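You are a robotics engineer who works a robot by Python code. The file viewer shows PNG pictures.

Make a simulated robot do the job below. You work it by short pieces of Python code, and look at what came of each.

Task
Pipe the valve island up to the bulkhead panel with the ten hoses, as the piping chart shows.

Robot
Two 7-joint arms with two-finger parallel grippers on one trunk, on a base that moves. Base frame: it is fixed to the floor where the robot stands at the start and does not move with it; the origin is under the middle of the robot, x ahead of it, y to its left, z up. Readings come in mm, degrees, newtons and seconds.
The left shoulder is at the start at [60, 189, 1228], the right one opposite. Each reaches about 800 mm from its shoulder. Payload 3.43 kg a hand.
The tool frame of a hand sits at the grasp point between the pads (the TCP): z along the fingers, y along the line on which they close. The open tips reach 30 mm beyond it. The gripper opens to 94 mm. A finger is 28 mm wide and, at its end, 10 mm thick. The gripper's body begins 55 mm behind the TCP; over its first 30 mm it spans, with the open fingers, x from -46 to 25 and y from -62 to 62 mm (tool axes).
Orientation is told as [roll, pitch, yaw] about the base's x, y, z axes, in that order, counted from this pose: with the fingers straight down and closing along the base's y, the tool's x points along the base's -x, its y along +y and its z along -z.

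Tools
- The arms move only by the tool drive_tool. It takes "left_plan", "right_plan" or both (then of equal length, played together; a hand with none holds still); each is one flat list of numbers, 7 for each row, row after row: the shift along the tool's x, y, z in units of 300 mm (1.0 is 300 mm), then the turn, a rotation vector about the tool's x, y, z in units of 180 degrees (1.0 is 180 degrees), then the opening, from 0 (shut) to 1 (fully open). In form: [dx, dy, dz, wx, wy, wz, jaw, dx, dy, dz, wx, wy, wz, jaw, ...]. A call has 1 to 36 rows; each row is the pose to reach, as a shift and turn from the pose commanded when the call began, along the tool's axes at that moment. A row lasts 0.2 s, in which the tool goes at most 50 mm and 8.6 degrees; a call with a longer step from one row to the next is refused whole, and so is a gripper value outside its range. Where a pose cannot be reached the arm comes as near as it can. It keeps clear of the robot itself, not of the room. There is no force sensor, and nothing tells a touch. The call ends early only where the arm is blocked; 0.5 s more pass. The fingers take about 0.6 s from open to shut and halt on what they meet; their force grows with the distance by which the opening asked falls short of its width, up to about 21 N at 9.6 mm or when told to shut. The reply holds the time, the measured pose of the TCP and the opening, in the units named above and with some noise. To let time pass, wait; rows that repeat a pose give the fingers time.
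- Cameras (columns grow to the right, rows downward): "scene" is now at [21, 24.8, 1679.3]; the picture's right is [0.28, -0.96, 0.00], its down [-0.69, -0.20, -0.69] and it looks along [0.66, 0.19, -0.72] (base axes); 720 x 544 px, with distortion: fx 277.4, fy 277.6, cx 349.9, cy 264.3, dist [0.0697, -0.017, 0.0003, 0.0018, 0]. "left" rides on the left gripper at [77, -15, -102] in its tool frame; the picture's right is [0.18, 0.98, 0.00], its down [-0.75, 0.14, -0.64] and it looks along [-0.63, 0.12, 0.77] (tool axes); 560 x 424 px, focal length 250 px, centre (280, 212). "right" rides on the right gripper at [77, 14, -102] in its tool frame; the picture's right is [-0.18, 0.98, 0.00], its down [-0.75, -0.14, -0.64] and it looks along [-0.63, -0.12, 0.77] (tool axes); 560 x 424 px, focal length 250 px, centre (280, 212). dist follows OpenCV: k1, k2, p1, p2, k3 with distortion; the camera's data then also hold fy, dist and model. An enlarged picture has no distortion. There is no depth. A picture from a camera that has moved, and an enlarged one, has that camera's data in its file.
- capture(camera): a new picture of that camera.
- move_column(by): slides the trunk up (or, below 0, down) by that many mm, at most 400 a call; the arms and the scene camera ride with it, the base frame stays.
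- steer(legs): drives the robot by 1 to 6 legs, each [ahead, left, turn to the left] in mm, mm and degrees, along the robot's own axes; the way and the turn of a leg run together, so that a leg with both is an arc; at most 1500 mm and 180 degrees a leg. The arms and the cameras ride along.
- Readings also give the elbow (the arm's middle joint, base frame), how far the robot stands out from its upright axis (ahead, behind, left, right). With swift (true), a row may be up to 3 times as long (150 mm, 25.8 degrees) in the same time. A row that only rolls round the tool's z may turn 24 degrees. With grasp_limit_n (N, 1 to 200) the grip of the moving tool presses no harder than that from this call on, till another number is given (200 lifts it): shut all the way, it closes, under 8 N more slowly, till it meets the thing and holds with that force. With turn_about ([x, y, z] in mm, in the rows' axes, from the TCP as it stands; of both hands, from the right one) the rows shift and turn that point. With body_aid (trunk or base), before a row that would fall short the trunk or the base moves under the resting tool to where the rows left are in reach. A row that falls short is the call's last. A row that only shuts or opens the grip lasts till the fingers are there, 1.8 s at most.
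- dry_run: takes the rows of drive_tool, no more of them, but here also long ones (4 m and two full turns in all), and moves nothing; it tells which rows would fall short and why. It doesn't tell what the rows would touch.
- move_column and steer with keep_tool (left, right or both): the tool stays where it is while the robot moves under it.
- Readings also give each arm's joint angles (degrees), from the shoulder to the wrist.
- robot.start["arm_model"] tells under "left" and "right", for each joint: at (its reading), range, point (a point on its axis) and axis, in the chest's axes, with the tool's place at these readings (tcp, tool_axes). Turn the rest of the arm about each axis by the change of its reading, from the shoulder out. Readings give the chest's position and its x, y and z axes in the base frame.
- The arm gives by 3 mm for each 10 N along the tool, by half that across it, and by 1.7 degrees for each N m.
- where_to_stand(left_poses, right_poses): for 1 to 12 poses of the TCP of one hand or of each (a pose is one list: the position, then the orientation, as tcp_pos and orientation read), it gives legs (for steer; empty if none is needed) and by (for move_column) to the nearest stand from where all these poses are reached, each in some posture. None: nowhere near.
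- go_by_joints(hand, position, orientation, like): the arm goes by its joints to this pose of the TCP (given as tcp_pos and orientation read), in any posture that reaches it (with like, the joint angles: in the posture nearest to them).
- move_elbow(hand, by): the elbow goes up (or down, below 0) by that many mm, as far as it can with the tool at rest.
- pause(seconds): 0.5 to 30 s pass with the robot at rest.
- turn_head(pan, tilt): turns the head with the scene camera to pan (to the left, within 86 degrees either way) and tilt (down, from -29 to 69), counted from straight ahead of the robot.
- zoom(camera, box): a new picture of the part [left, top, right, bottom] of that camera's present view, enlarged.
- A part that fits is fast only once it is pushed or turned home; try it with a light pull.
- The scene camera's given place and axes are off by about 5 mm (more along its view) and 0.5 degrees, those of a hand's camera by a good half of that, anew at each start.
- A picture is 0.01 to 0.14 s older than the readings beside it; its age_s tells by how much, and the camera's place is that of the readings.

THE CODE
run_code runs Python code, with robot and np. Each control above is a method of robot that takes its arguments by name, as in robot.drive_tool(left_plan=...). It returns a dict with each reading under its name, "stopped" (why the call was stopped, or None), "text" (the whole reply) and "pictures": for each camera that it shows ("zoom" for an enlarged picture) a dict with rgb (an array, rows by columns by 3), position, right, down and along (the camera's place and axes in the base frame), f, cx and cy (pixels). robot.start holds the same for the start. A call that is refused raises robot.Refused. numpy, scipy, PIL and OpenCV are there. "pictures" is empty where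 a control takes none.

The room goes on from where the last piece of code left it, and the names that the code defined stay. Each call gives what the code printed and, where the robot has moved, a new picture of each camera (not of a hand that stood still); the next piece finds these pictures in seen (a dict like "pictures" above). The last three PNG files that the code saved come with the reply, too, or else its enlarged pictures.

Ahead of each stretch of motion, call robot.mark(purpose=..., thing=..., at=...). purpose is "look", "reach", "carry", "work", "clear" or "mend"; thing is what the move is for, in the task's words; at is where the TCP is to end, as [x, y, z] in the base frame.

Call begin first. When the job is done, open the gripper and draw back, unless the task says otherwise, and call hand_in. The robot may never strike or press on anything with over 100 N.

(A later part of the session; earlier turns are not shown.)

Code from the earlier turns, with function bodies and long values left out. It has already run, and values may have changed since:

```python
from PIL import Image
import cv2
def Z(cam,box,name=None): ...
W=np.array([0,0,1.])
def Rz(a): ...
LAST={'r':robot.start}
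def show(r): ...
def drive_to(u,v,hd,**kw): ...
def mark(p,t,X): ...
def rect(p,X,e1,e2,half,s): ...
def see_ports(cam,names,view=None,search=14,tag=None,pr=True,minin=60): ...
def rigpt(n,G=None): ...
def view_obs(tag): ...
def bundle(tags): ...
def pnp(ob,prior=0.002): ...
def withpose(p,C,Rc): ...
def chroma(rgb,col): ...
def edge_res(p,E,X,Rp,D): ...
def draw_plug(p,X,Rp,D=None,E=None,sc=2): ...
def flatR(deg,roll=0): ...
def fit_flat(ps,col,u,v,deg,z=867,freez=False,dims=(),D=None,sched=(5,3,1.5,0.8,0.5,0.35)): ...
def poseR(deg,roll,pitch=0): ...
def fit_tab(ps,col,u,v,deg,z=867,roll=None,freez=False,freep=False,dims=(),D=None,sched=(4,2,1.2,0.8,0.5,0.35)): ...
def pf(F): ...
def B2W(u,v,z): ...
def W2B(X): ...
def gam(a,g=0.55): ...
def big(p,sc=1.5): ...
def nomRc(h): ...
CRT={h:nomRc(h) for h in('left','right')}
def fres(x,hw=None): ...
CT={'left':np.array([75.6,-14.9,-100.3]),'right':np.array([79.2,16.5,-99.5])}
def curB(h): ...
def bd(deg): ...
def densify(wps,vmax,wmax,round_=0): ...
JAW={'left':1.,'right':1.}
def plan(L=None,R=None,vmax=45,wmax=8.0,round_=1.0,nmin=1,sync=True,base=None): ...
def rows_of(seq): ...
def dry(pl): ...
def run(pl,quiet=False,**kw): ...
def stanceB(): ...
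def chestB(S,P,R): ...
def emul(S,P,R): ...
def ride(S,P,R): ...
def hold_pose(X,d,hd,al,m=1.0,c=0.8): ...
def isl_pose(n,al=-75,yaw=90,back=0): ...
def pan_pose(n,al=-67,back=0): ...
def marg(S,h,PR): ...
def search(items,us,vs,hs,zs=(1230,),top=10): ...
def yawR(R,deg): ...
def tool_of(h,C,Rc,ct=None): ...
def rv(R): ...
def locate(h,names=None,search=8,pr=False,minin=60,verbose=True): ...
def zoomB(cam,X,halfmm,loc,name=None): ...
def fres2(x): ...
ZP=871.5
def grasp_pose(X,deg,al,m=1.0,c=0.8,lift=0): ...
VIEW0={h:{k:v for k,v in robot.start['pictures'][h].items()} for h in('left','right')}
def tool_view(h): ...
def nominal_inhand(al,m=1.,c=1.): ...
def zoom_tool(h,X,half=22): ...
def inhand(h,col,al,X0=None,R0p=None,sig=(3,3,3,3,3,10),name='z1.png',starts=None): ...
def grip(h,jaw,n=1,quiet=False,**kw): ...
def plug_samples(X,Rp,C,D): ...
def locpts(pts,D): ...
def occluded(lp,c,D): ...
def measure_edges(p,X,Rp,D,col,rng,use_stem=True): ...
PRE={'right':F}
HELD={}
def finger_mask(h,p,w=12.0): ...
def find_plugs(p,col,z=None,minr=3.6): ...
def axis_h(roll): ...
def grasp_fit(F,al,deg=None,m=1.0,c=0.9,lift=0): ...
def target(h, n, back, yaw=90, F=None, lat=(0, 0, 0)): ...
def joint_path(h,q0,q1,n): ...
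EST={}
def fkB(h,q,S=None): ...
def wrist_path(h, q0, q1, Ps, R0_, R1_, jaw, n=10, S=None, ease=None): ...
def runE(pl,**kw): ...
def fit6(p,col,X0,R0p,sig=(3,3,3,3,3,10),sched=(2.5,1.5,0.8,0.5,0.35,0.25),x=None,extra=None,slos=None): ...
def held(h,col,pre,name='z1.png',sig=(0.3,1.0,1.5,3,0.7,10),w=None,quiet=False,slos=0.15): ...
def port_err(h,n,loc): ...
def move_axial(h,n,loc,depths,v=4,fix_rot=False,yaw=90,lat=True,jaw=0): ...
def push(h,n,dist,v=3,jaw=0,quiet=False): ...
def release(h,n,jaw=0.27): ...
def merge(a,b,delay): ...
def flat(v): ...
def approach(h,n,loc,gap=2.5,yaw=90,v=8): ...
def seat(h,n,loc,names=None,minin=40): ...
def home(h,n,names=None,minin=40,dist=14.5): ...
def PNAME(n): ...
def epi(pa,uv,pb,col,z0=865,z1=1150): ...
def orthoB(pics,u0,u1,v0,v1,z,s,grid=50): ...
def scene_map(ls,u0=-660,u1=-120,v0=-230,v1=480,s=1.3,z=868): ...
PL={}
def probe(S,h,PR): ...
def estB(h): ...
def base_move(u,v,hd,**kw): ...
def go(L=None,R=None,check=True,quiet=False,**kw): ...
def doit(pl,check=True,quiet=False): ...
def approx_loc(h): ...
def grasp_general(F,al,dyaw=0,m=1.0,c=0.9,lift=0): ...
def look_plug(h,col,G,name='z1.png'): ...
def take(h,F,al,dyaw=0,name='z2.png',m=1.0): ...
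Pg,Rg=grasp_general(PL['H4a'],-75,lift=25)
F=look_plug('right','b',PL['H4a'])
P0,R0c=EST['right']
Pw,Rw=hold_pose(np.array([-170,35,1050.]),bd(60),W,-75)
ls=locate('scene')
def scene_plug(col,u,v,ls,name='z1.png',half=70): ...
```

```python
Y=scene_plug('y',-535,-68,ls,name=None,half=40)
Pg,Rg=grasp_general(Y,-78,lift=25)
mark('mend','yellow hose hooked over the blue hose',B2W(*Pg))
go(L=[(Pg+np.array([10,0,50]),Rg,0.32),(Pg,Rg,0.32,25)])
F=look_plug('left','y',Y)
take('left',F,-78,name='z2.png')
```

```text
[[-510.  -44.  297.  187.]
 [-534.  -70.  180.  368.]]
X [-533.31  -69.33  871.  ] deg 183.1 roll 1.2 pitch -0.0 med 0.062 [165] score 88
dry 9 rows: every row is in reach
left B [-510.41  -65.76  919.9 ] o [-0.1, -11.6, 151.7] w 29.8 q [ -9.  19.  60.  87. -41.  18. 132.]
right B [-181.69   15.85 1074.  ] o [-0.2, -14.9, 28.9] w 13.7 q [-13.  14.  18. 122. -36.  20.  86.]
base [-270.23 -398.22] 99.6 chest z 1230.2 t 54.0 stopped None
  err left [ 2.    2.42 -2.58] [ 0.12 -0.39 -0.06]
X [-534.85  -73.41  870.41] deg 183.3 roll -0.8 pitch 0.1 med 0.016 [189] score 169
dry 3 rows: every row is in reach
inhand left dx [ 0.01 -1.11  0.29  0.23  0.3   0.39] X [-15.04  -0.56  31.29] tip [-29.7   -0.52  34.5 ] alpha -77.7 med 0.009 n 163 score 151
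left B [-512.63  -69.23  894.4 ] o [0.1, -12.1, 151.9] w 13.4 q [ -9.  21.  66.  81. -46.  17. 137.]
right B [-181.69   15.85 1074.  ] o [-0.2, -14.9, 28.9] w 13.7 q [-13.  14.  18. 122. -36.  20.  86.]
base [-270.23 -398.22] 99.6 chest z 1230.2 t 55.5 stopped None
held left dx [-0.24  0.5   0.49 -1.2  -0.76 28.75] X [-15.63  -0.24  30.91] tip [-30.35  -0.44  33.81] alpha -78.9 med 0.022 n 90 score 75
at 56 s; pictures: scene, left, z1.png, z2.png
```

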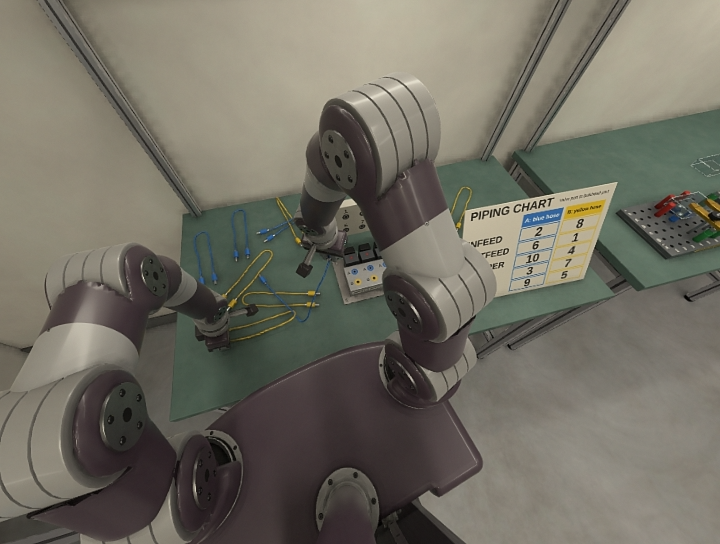

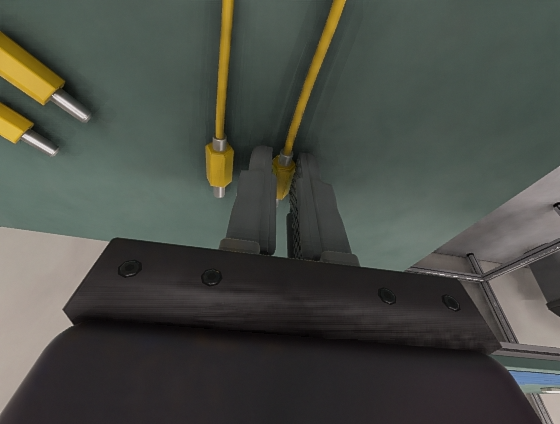

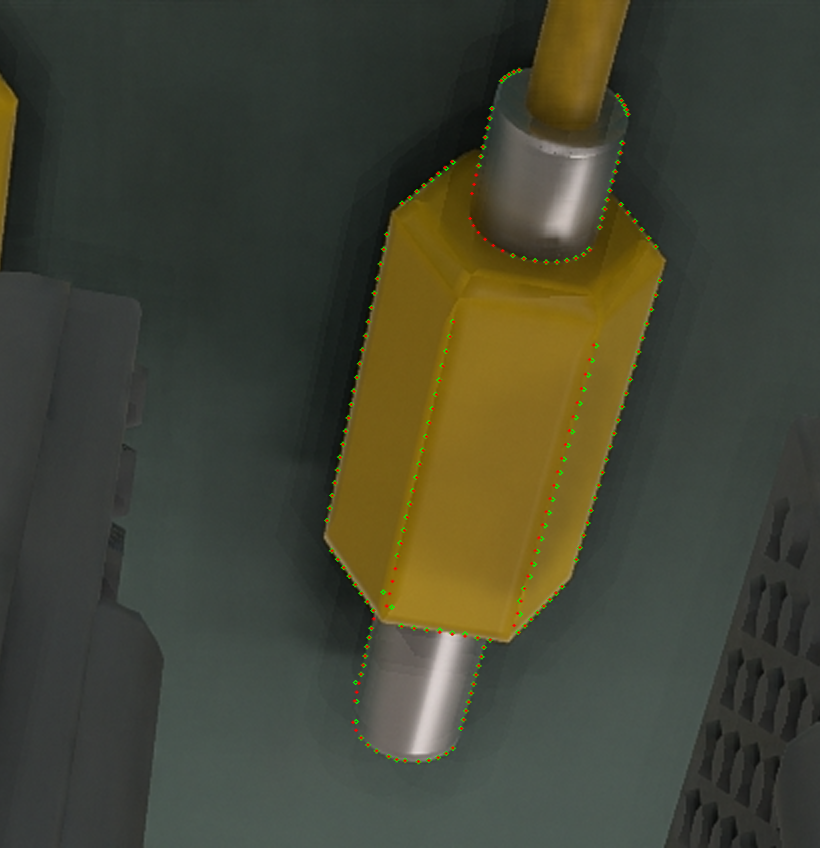

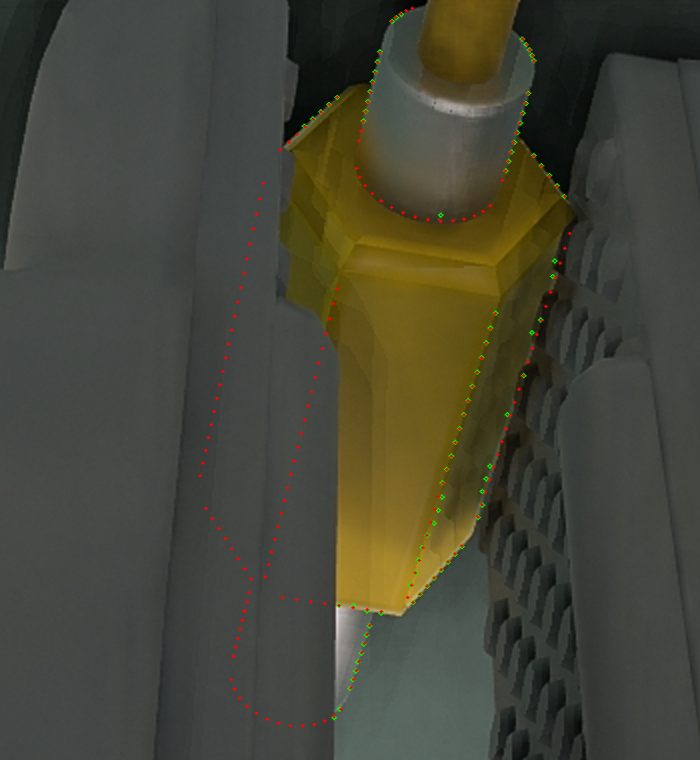

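```python
P0,R0c=EST['left']
mark('mend','yellow hose hooked over the blue hose',B2W(-315,140,925))
go(L=[(P0+np.array([10,8,55]),R0c,0,25),(np.array([-440,70,985.]),Rz(-40)@R0c,0),(np.array([-365,130,975.]),Rz(-72)@R0c,0),(np.array([-315,140,925.]),Rz(-92)@R0c,0)],vmax=35)
ls=locate('scene')
Image.fromarray(scene_map(ls,v1=300)).save('z2.png')
```

```text
dry 14 rows: every row is in reach
left B [-313.42  142.22  925.3 ] o [0.1, -12.0, 59.9] w 13.5 q [-28.  57.  24.  59.  -8.  29.  26.]
right B [-179.68   15.43 1075.3 ] o [-0.1, -14.9, 28.9] w 13.7 q [-13.  14.  19. 122. -38.  20.  87.]
base [-270.23 -398.22] 99.6 chest z 1234.0 t 59.3 stopped None
  err left [1.58 2.22 0.3 ] [-0.1  0.1  0. ]
scene ['A1', 'B1', 'P1', 'P6', 'A2', 'B2', 'P7'] rms 0.004 [ 1.84  3.75 -3.01] [ 0.08 -0.17 -0.14]
at 59 s; pictures: scene, left, z2.png
```

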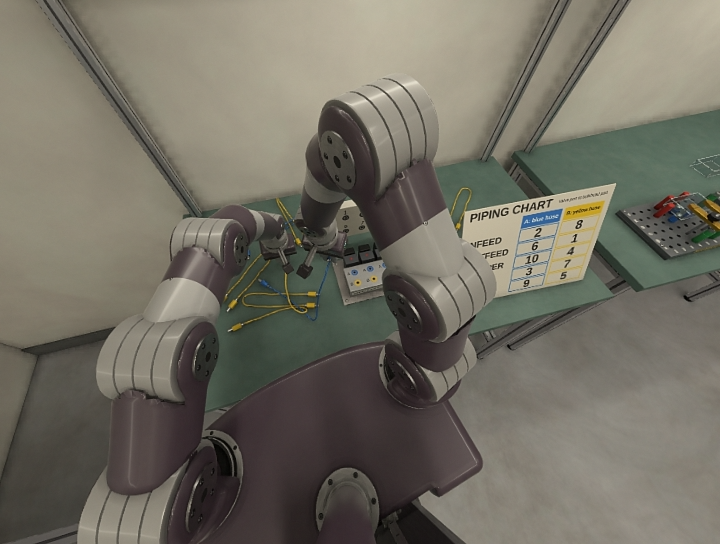

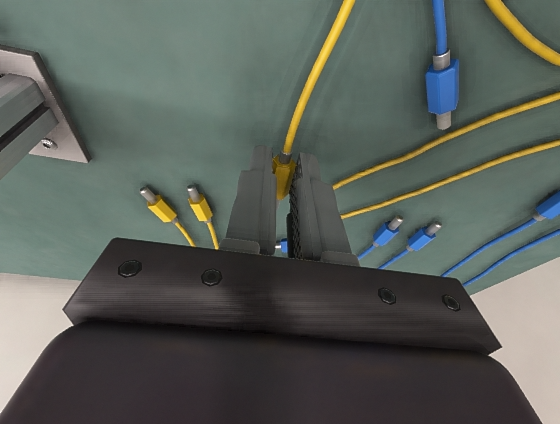

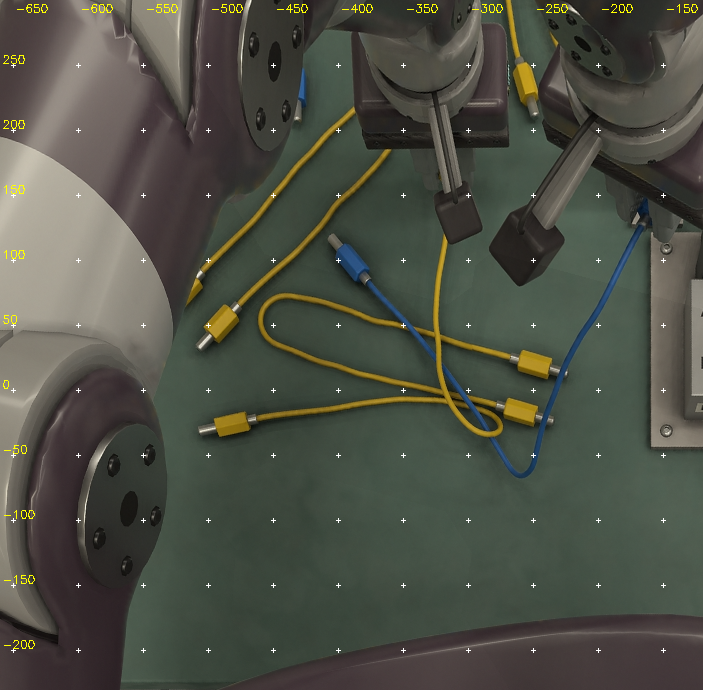

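```python
P1,R1=EST['left'];Pr,Rr_=EST['right']
mark('mend','yellow hose hooked over the blue hose',B2W(-290,110,935))
go(L=[(np.array([-290,110,935.]),Rz(70)@R1,0)],R=[(Pr+np.array([35,-45,15]),Rr_,0)],vmax=25)
ls=locate('scene')
Image.fromarray(scene_map(ls,v1=300)).save('z2.png')
p=zoomB('scene',np.array([-290,0,880.]),40,ls,'z1.png')
```

```text
dry 9 rows: every row is in reach
left B [-289.03  112.24  934.4 ] o [0.2, -11.8, 129.9] w 13.5 q [-34.  60.  22.  51. -16.  48. 107.]
right B [-146.29  -29.68 1090.1 ] o [-0.1, -14.9, 28.9] w 13.7 q [ -9.   4.  22. 132. -41.  17.  88.]
base [-270.23 -398.22] 99.6 chest z 1234.0 t 61.7 stopped None
  err left [ 0.97  2.24 -0.6 ] [-0.28 -0.22  0.02]
  err right [-0.15 -0.38 -0.8 ] [-0.13 -0.03  0.27]
scene ['A1', 'B1', 'A2', 'B2', 'P7', 'A3', 'B3', 'P3', 'P8', 'A4', 'B4'] rms 0.004 [ 2.72  4.11 -2.42] [ 0.04 -0.11 -0.12]
at 62 s; pictures: scene, right, left, z2.png, z1.png
```

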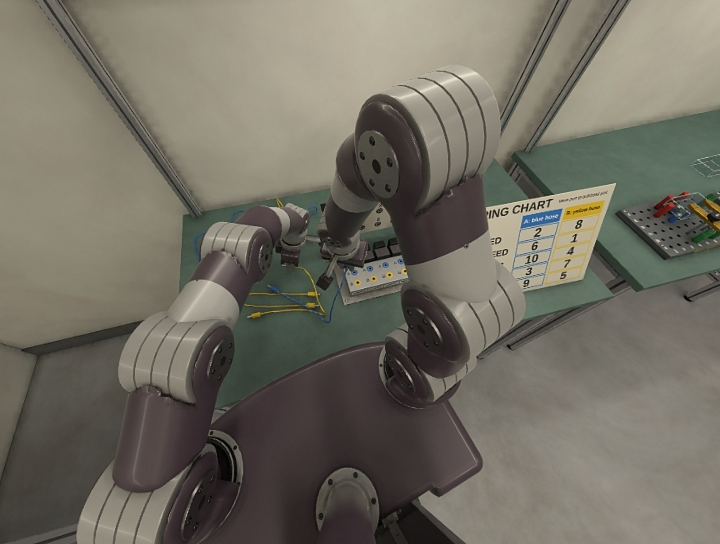

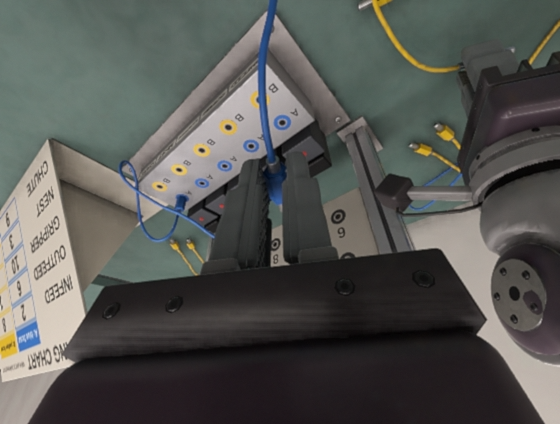

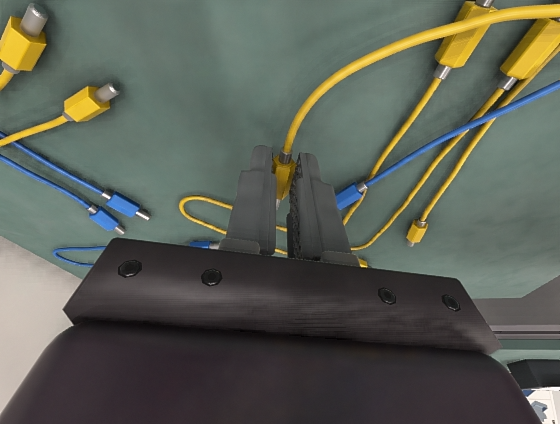

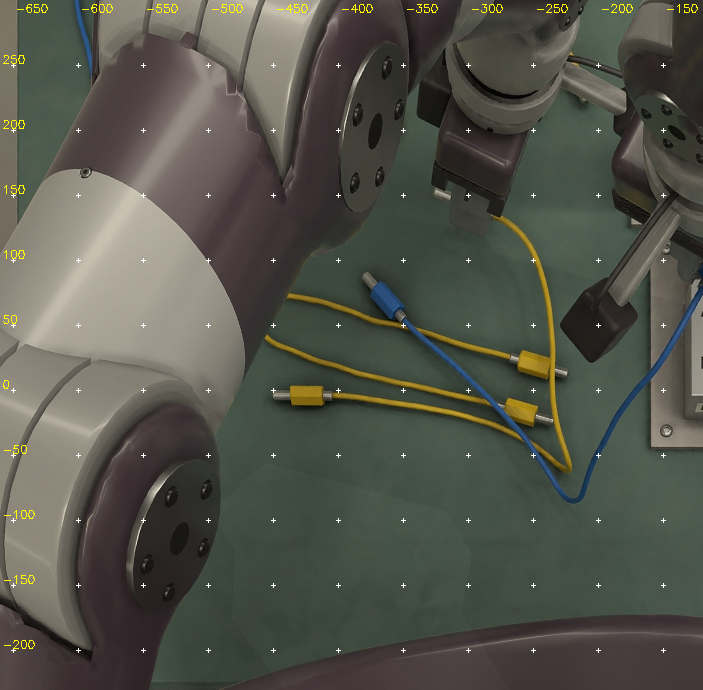

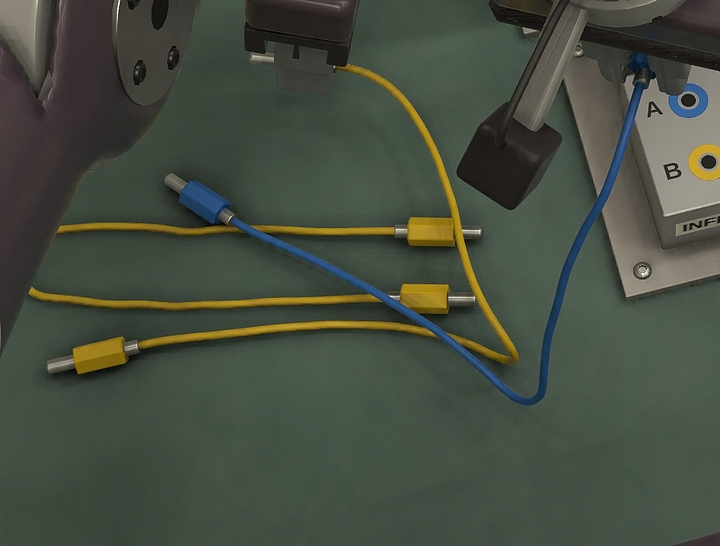

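```python
G=scene_plug('b',-372,80,ls,name=None,half=40)
p=zoomB('scene',G['X'],30,ls)
d=bd(G['deg']);e=np.cross(d,W)
im=rect(p,G['X']-15*d-4*W,e,d,45,8)
for y in(7,15,25):
    for s_ in(1,-1): cv2.line(im,(360+s_*y*8,360-14*8),(360+s_*y*8,360+13*8),(255,0,0),1)
Image.fromarray(im).save('z1.png')
```

```text
[[-370.   78.  129.  345.]]
X [-369.46   75.75  871.  ] deg 131.1 roll 60.7 pitch 0.0 med 0.050 [205] score 126
at 62 s; pictures: z1.png
```

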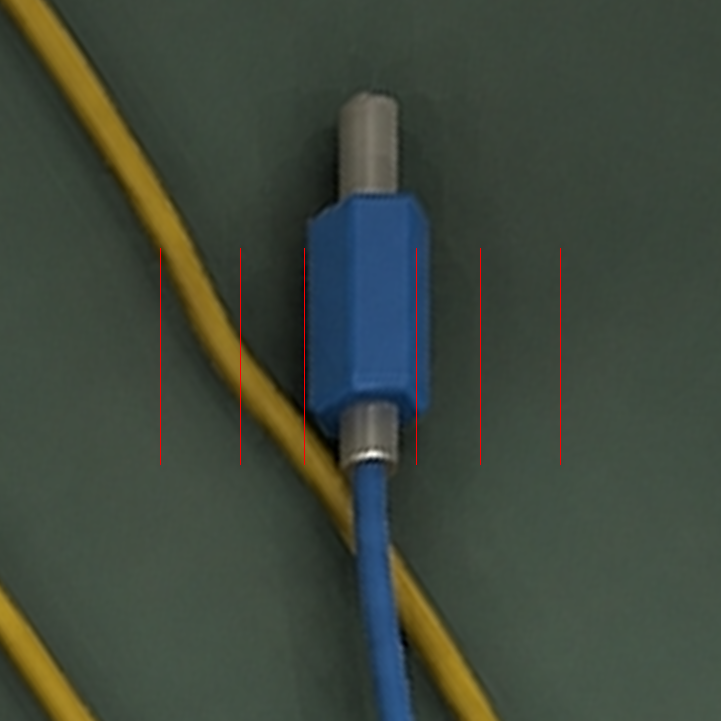

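```python
P1,R1=EST['left']
zset=871.0-(R1@HELD['left']['X'])[2]
mark('mend','yellow hose, set down',B2W(P1[0],P1[1],zset))
Ps=np.array([P1[0],P1[1],zset+1.0]);print(Ps)
go(L=[(Ps+8*W,R1,0,20),(Ps,R1,0,8)],round_=0,quiet=True)
grip('left',0.26,quiet=True)
Pg,Rg=grasp_general(G,-72,lift=25)
mark('reach','blue hose, island-end plug',B2W(*Pg))
go(L=[(Ps+32*W,R1,0.26,20),(Pg+10*W,Rg,0.245),(Pg,Rg,0.245,20)],round_=0.6)
F=look_plug('left','b',G)
```

```text
[-290.    110.    898.94]
dry 3 rows: every row is in reach
dry 6 rows: every row is in reach
left B [-351.69   58.65  922.3 ] o [-0.2, -17.7, 100.0] w 22.7 q [-31.  41.  39.  74. -44.  23. 103.]
right B [-146.26  -29.54 1089.7 ] o [-0.1, -14.9, 28.9] w 13.7 q [ -9.   3.  22. 131. -41.  18.  87.]
base [-270.23 -398.22] 99.6 chest z 1234.2 t 65.5 stopped None
  err left [ 2.25  0.66 -0.82] [-0.1  -0.34  0.19]
X [-371.93   73.77  869.94] deg 131.4 roll -0.3 pitch 0.1 med 0.014 [180] score 164
at 66 s; pictures: scene, left, z1.png
```

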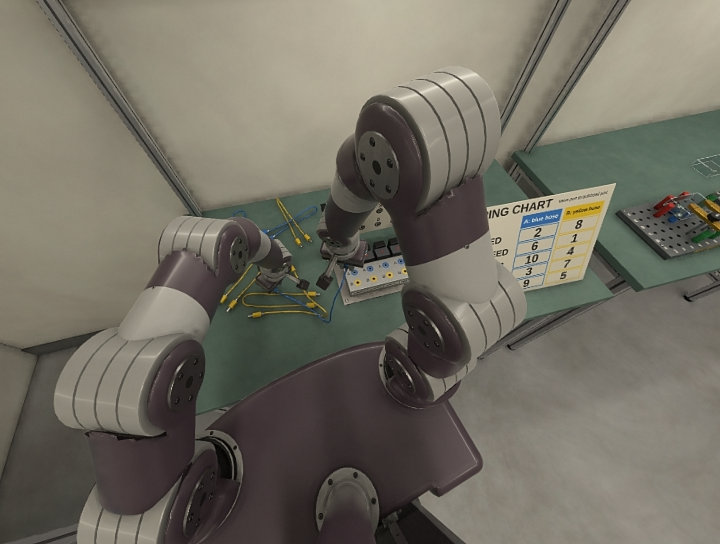

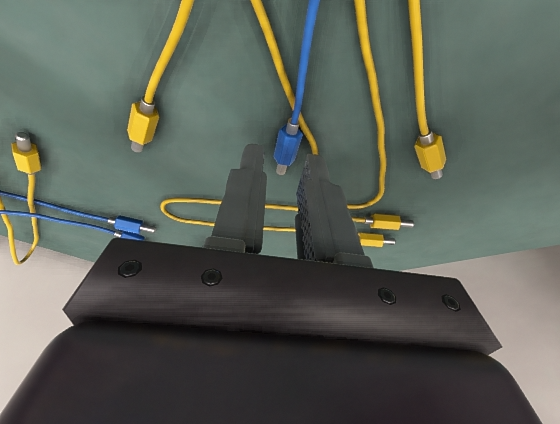

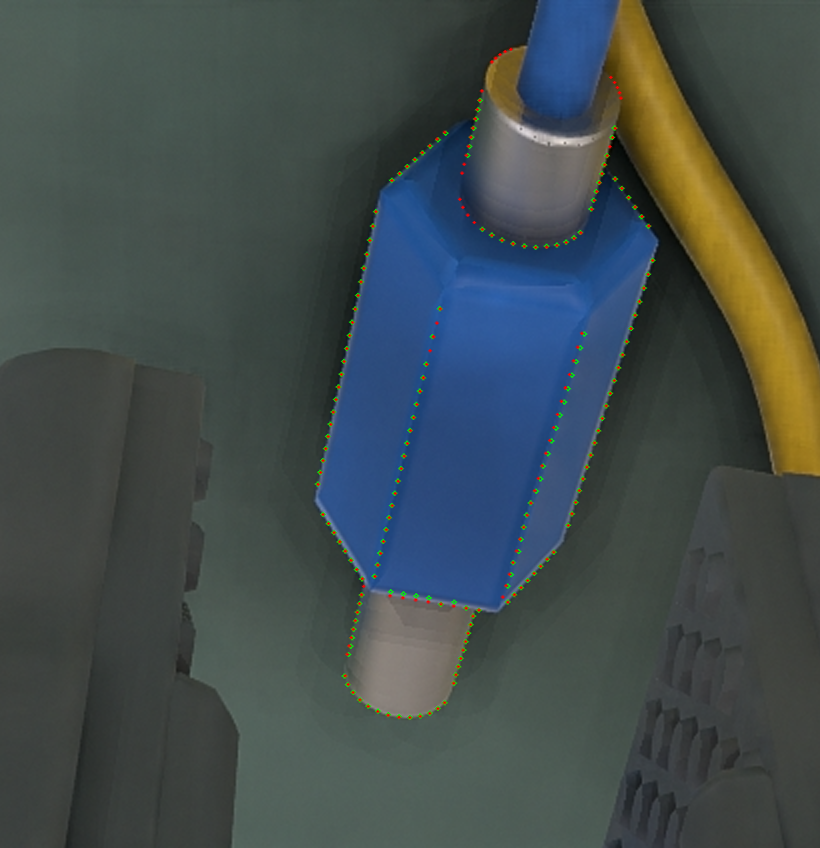

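```python
def take(h,F,al,dyaw=0,name='z2.png',m=1.0,plough=0,close=True):
    assert F['score']>100 and F['med']<0.04 and abs(F['X'][2]-871)<6,'poor fit'
    Pg,Rg=grasp_general(F,al,dyaw,m=m);j=JAW[h];d=flat(F['R'][:,2])
    wp=[(Pg+plough*d+8*W,Rg,j,18),(Pg+plough*d,Rg,j,8)]+([(Pg,Rg,j,8)] if plough else [])
    go(**{h[0].upper():wp},round_=0,quiet=True)
    Fp=inhand(h,F['col'],al,Rg.T@(F['X']-Pg),Rg.T@F['R'],name=None if close else 'z1.png');PRE[h]=Fp;Fp['col']=F['col']
    assert Fp['score']>70 and abs(Fp['x'][0])<4 and np.linalg.norm(Fp['X'][[0,2]]-(Rg.T@(F['X']-Pg))[[0,2]])<1.8,'off'
    if close: grip(h,0);HELD[h]=held(h,F['col'],Fp,name=name)
take('left',F,-72,plough=24,close=False)
```

```text
dry 6 rows: every row is in reach
inhand left dx [ 0.36  3.09 -2.73 -0.72  0.53  1.93] X [-12.21   1.87  29.9 ] tip [-26.5    2.09  34.45] alpha -72.3 med 0.043 n 23 score 16
Traceback (most recent call last):
  File "code64", line 10, in <module>
    take('left',F,-72,plough=24,close=False)
    ~~~~^^^^^^^^^^^^^^^^^^^^^^^^^^^^^^^^^^^^
  File "code64", line 8, in take
    assert Fp['score']>70 and abs(Fp['x'][0])<4 and np.linalg.norm(Fp['X'][[0,2]]-(Rg.T@(F['X']-Pg))[[0,2]])<1.8,'off'
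           ^^^^^^^^^^^^^^^^^^^^^^^^^^^^^^^^^^^^^^^^^^^^^^^^^^^^^^^^^^^^^^^^^^^^^^^^^^^^^^^^^^^^^^^^^^^^^^^^^^^^^
AssertionError: off
at 67 s; pictures: scene, left, z1.png
```

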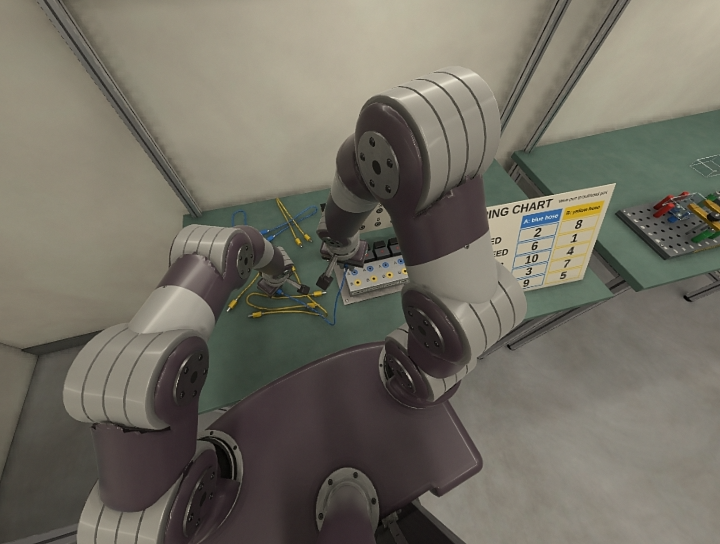

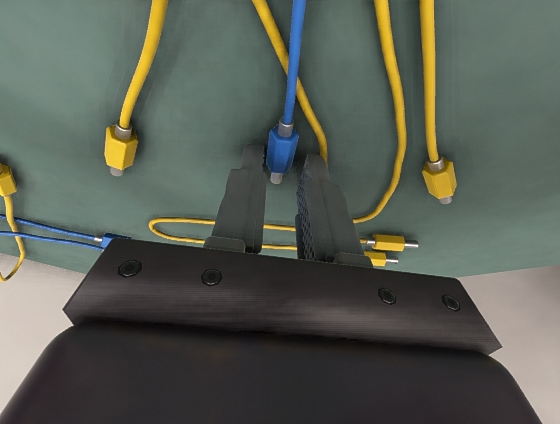

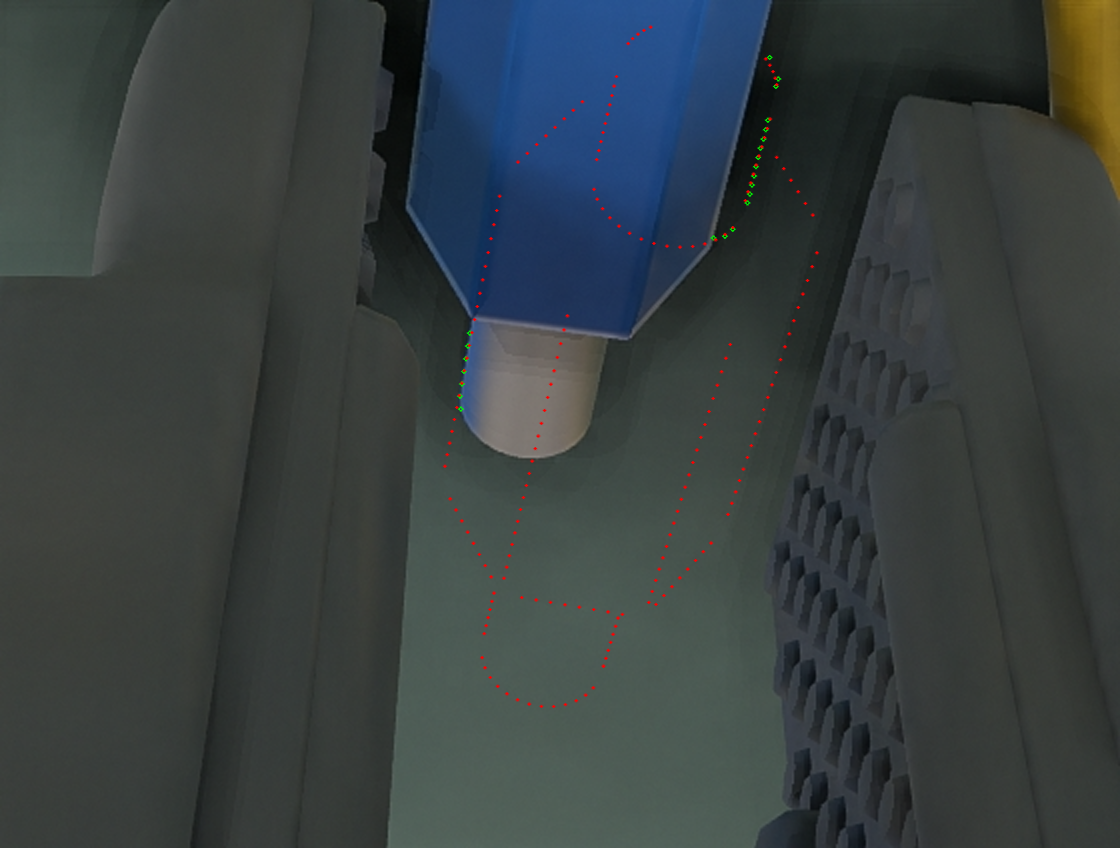

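```python
show(LAST['r']);print(EST['left'][0])
G2=dict(X=F['X']-22*bd(F['deg']),deg=F['deg'])
F2=look_plug('left','b',G2,name=None)
def topview(h,F,name='z1.png',half=60,s=6):
    loc=approx_loc(h);p=zoomB(h,F['X']-15*bd(F['deg']),60,loc);d=bd(F['deg']);e=np.cross(d,W)
    im=gam(rect(p,F['X']-15*d-4.5*W,e,d,half,s),0.7).copy();c=half*s
    for y in(7,15,25):
        for s_ in(1,-1): cv2.line(im,(c+s_*y*s,c-14*s),(c+s_*y*s,c+13*s),(255,0,0),1)
    Image.fromarray(im).save(name)
topview('left',F2)
ls=locate('scene');p=zoomB('scene',F2['X'],50,ls,'z2.png')
```

```text
left B [-355.4    59.55  898.5 ] o [0.0, -18.5, 99.9] w 22.7 q [-31.  44.  43.  70. -49.  22. 108.]
right B [-146.36  -29.95 1089.7 ] o [-0.1, -14.9, 28.9] w 13.7 q [ -9.   3.  22. 131. -41.  18.  87.]
base [-270.29 -398.13] 99.6 chest z 1234.2 t 67.1 stopped None
[-356.31   56.03  897.04]
X [-357.97   61.59  867.85] deg 134.1 roll 0.6 pitch -0.5 med 0.019 [178] score 134
scene ['A1', 'B1', 'A2', 'B2', 'P7', 'A3', 'B3', 'P3', 'P8', 'A4', 'B4'] rms 0.005 [ 1.73  3.11 -3.3 ] [ 0.12 -0.18 -0.14]
at 67 s; pictures: z1.png, z2.png
```

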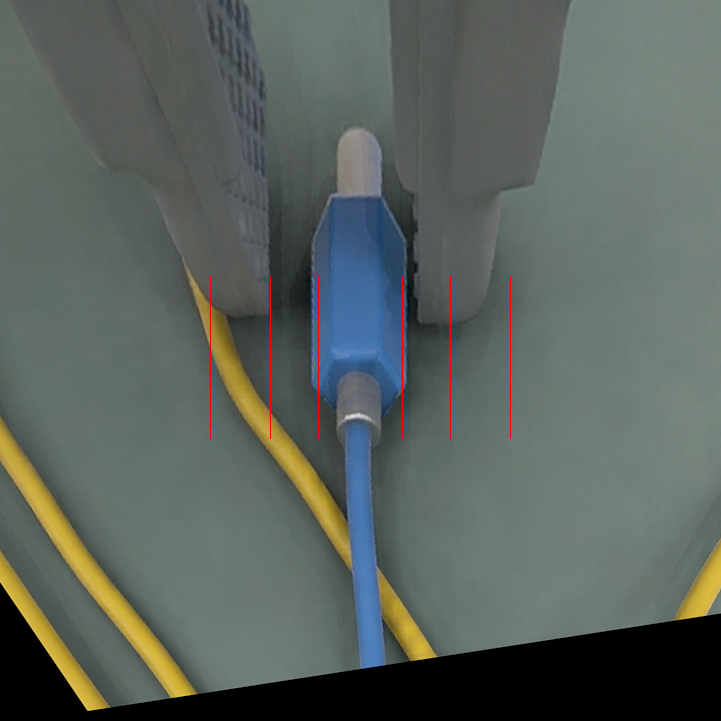

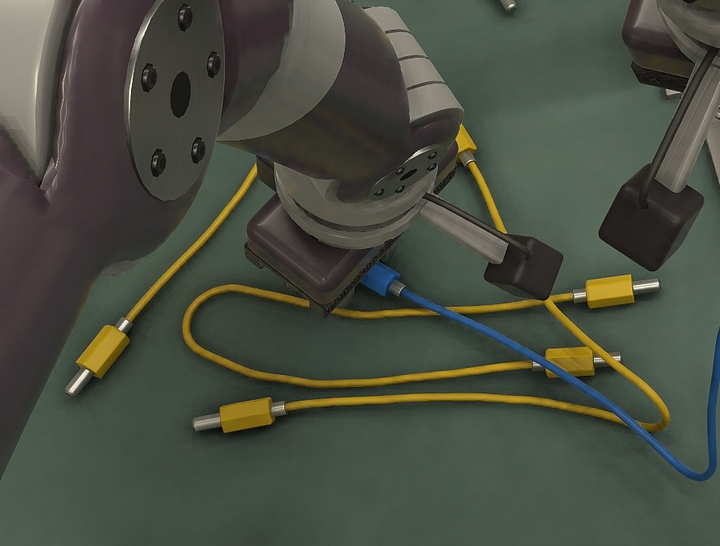

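```python
P1,R1=EST['left']
mark('mend','yellow hose lying against the blue plug',B2W(*P1))
Pg,Rg=grasp_general(F2,-72,lift=14)
pl=plan(L=[(P1,R1,0.55),(P1+8*W,R1,0.55,8),(Pg,Rg,0.25,8)],base={'left':(P1,R1)},round_=0)
s_=pl['left'];pl['left']=[s_[0],(P1,R1,0.35),(P1,R1,0.45),(P1,R1,0.55),(P1,R1,0.55),(P1+9*W,R1,0.55),((P1+Pg)/2+8*W,R1,0.4),(Pg,Rg,0.25)]
doit(pl)
F3=look_plug('left','b',F2,name=None)
topview('left',F3)
```

```text
dry 7 rows: every row is in reach
left B [-341.78   46.65  908.  ] o [0.1, -17.3, 102.5] w 23.9 q [-34.  42.  42.  72. -44.  24. 108.]
right B [-146.14  -29.35 1089.6 ] o [-0.1, -14.9, 28.9] w 13.7 q [ -9.   3.  22. 131. -41.  18.  87.]
base [-270.23 -398.22] 99.6 chest z 1234.2 t 69.4 stopped None
  err left [-0.04  1.83 -0.93] [-0.18 -0.04 -0.14]
X [-358.43   62.49  870.14] deg 134.0 roll -0.8 pitch -0.1 med 0.015 [180] score 161
at 69 s; pictures: scene, left, z1.png
```

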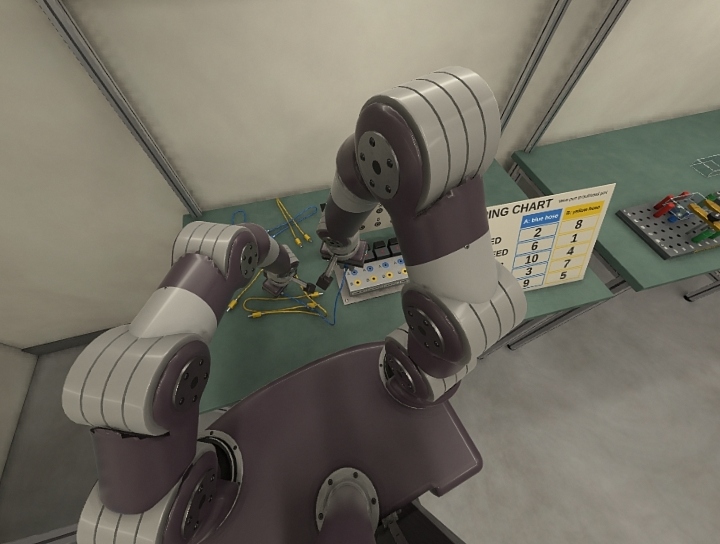

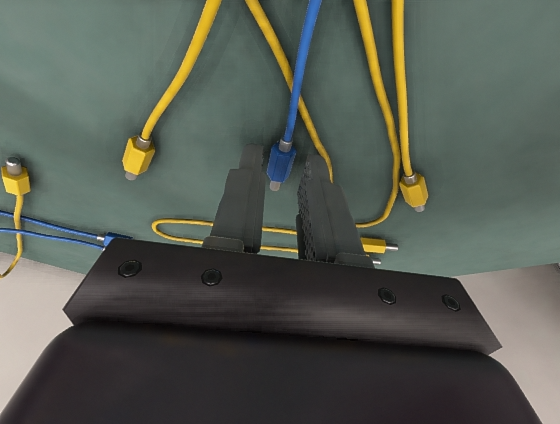

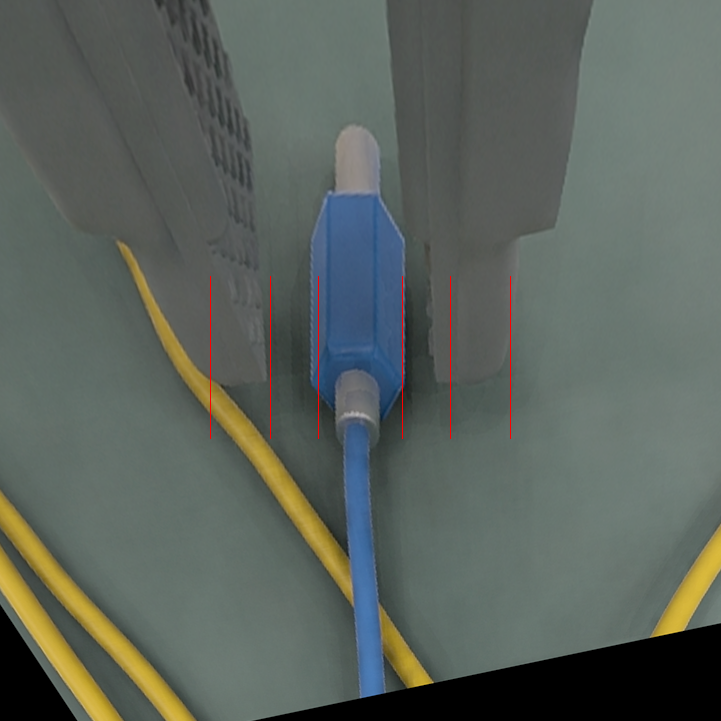

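```python
Pg,Rg=grasp_general(F3,-72,m=0.6)
e=np.cross(bd(F3['deg']),W);Pg=Pg+0.7*e
mark('reach','blue hose, island-end plug',B2W(*Pg))
go(L=[(Pg+9*W,Rg,0.2,5),(Pg,Rg,0.2,5)],round_=0)
Fp=inhand('left','b',-72,Rg.T@(F3['X']-Pg),Rg.T@F3['R'],name='z1.png');Fp['col']='b';PRE['left']=Fp
if Fp['score']>70 and np.linalg.norm(Fp['x'][1:3])<1.5:
    grip('left',0);HELD['left']=held('left','b',Fp,name='z2.png')
```

```text
dry 3 rows: every row is in reach
left B [-341.65   47.2   896.9 ] o [0.2, -17.9, 102.6] w 19.0 q [-34.  44.  43.  70. -46.  24. 110.]
right B [-146.25  -30.12 1089.9 ] o [-0.1, -14.9, 28.9] w 13.7 q [ -9.   3.  22. 131. -41.  18.  87.]
base [-270.23 -398.22] 99.6 chest z 1234.0 t 70.3 stopped None
  err left [ 0.19  0.87 -0.34] [-0.14  0.13  0.05]
inhand left dx [ 0.25 -1.99  0.4   0.13  0.04  0.17] X [-13.5   -0.1   34.78] tip [-27.75  -0.11  39.45] alpha -71.9 med 0.013 n 146 score 131
at 71 s; pictures: scene, left, z1.png
```

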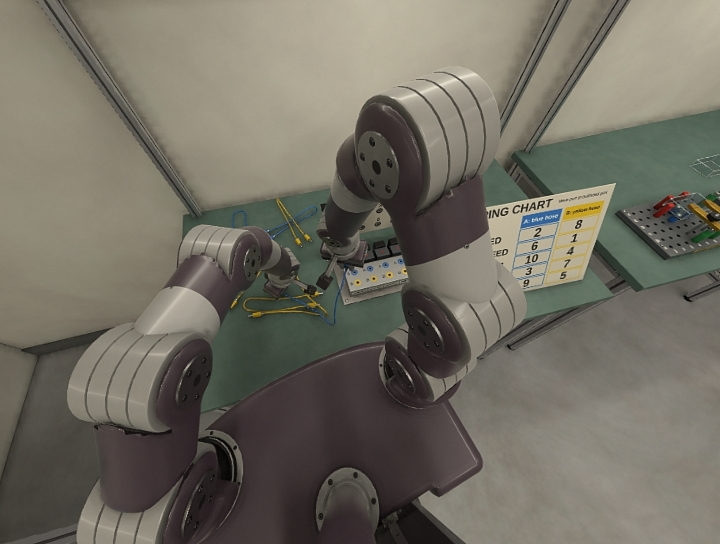

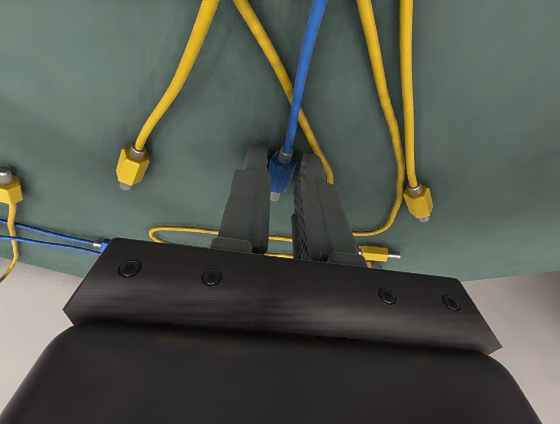

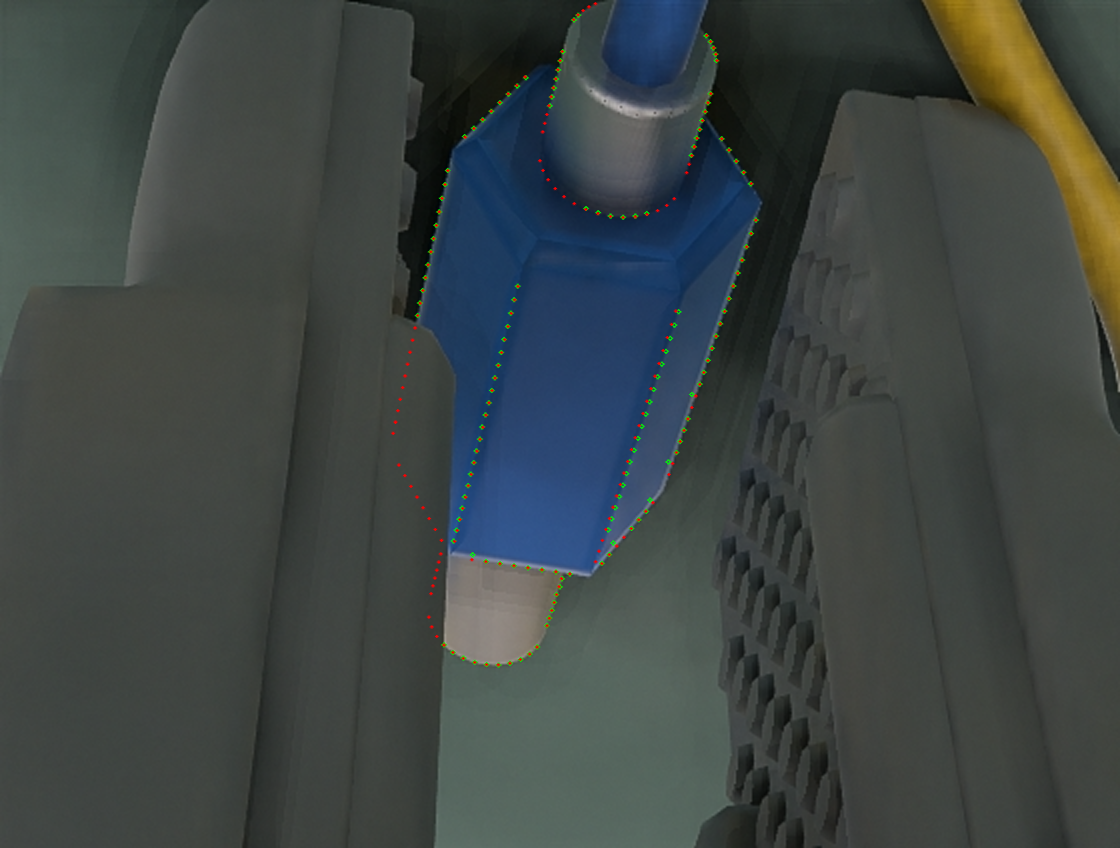

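```python
d=bd(F3['deg'])
mark('mend','blue hose, island-end plug',B2W(*Pg))
go(L=[(Pg+5*W,Rg,0.2,6),(Pg+10*d+5*W,Rg,0.2,11),(Pg+10*d,Rg,0.2,5),(Pg+10*d,Rg,0.2,5),(Pg+5*d,Rg,0.2,5),(Pg,Rg,0.2,5)],round_=0)
Fp=inhand('left','b',-72,Rg.T@(F3['X']-Pg),Rg.T@F3['R'],name='z1.png');Fp['col']='b';PRE['left']=Fp
if Fp['score']>70 and np.linalg.norm(Fp['x'][1:3])<1.3:
    grip('left',0);HELD['left']=held('left','b',Fp,name='z2.png')
```

```text
dry 5 rows: every row is in reach
left B [-340.8    47.72  896.2 ] o [0.1, -17.9, 102.6] w 19.1 q [-34.  44.  43.  70. -46.  23. 110.]
right B [-146.24  -29.76 1089.8 ] o [-0.1, -14.9, 28.9] w 13.7 q [ -9.   3.  22. 131. -41.  18.  87.]
base [-270.23 -398.22] 99.6 chest z 1233.9 t 72.0 stopped None
  err left [ 1.05  1.4  -1.04] [-0.08  0.06  0.02]
inhand left dx [-0.63 -0.57  0.57  0.12  0.04  0.17] X [-14.18  -0.14  33.24] tip [-28.43  -0.14  37.91] alpha -71.9 med 0.015 n 143 score 122
left B [-341.01   48.06  896.3 ] o [0.2, -17.9, 102.6] w 13.5 q [-34.  44.  43.  70. -46.  23. 110.]
right B [-146.29  -29.68 1089.7 ] o [-0.1, -14.9, 28.9] w 13.7 q [ -9.   3.  22. 131. -41.  18.  87.]
base [-270.23 -398.22] 99.6 chest z 1233.9 t 72.6 stopped None
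held left dx [ -0.     0.1    0.11  -0.59   0.36 -32.95] X [-14.32  -0.    33.18] tip [-28.62   0.09  37.7 ] alpha -72.5 med 0.021 n 95 score 75
at 73 s; pictures: scene, left, z1.png, z2.png
```

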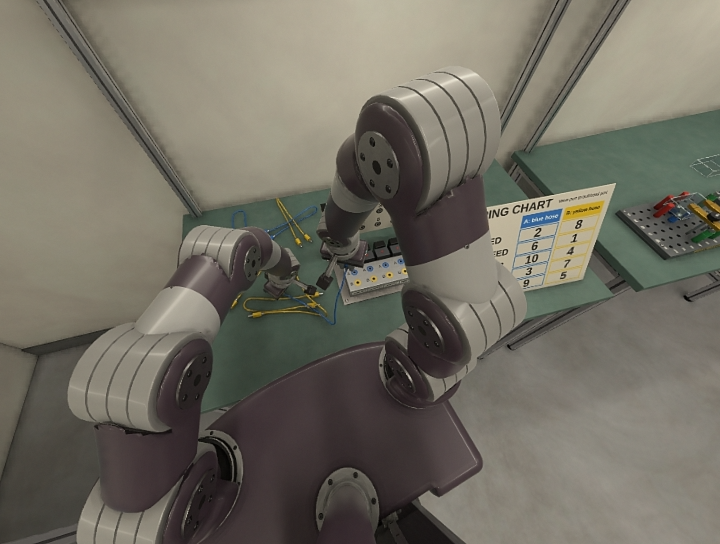

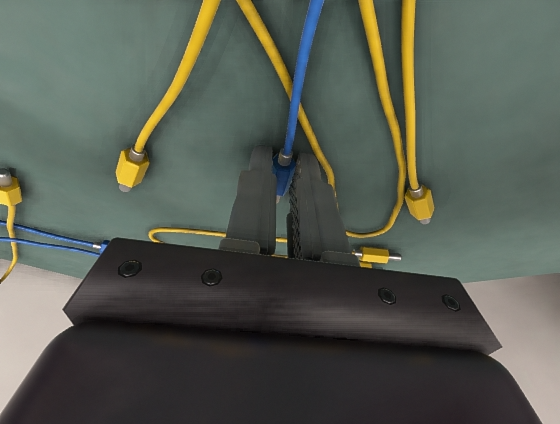

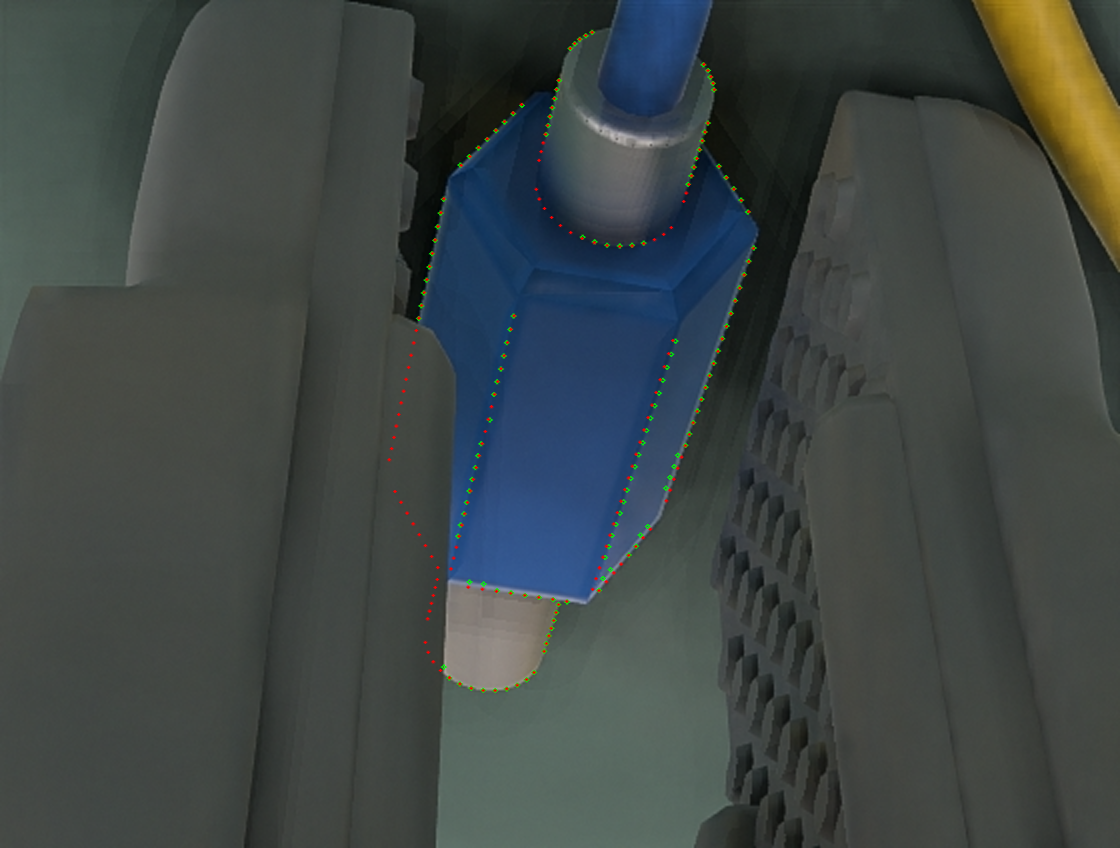

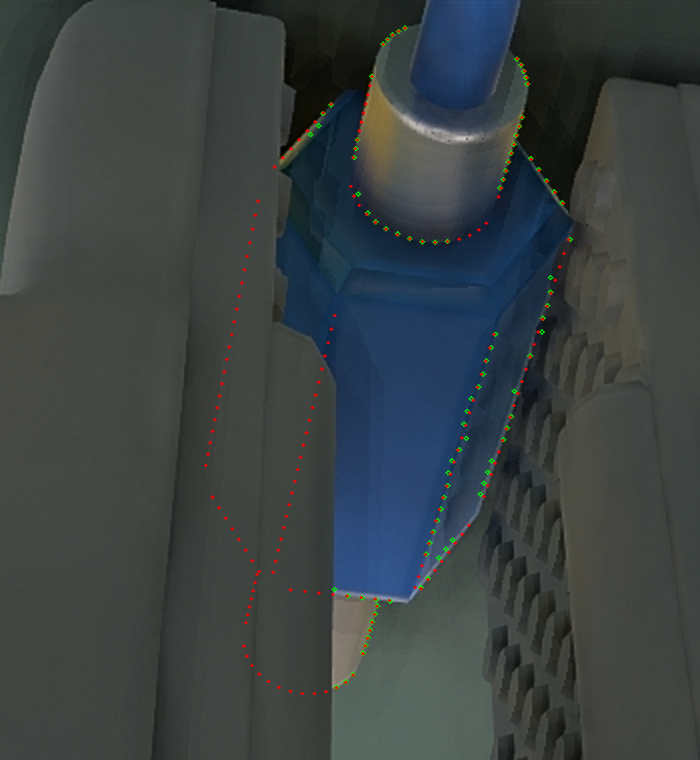

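```python
P1,R1=EST['left'];Pr,Rr_=EST['right']
mark('carry','blue hose to NEST A',B2W(-320,10,1080))
go(L=[(P1+40*W,R1,0,20),(np.array([-320,10,1080.]),Rz(25)@R1,0)],R=[(np.array([-70,60,1190.]),Rz(-10)@Rr_,0)],vmax=35)
ls=locate('scene')
Image.fromarray(scene_map(ls,v1=300)).save('z2.png')
```

```text
dry 7 rows: every row is in reach
left B [-319.56   10.43 1078.3 ] o [0.1, -17.7, 127.7] w 13.5 q [-39.  20.  34.  83. -24.  48. 115.]
right B [ -67.81   60.75 1188.5 ] o [-0.1, -15.1, 18.8] w 13.6 q [  8.  10.   4. 117. -16.  39.  54.]
base [-270.23 -398.22] 99.6 chest z 1234.5 t 74.8 stopped None
  err left [ 0.44  0.43 -1.7 ] [-0.17 -0.17  0.12]
  err right [ 2.19  0.75 -1.5 ] [ 0.01 -0.14  0.17]
scene ['A1', 'B1', 'P1', 'P6', 'A2', 'B2', 'P2', 'P7', 'A3', 'B3', 'P3', 'P8', 'A4', 'P4', 'P9', 'P10'] rms 0.005 [ 2.3   3.57 -2.8 ] [ 0.08 -0.14 -0.13]
at 75 s; pictures: scene, right, left, z2.png
```

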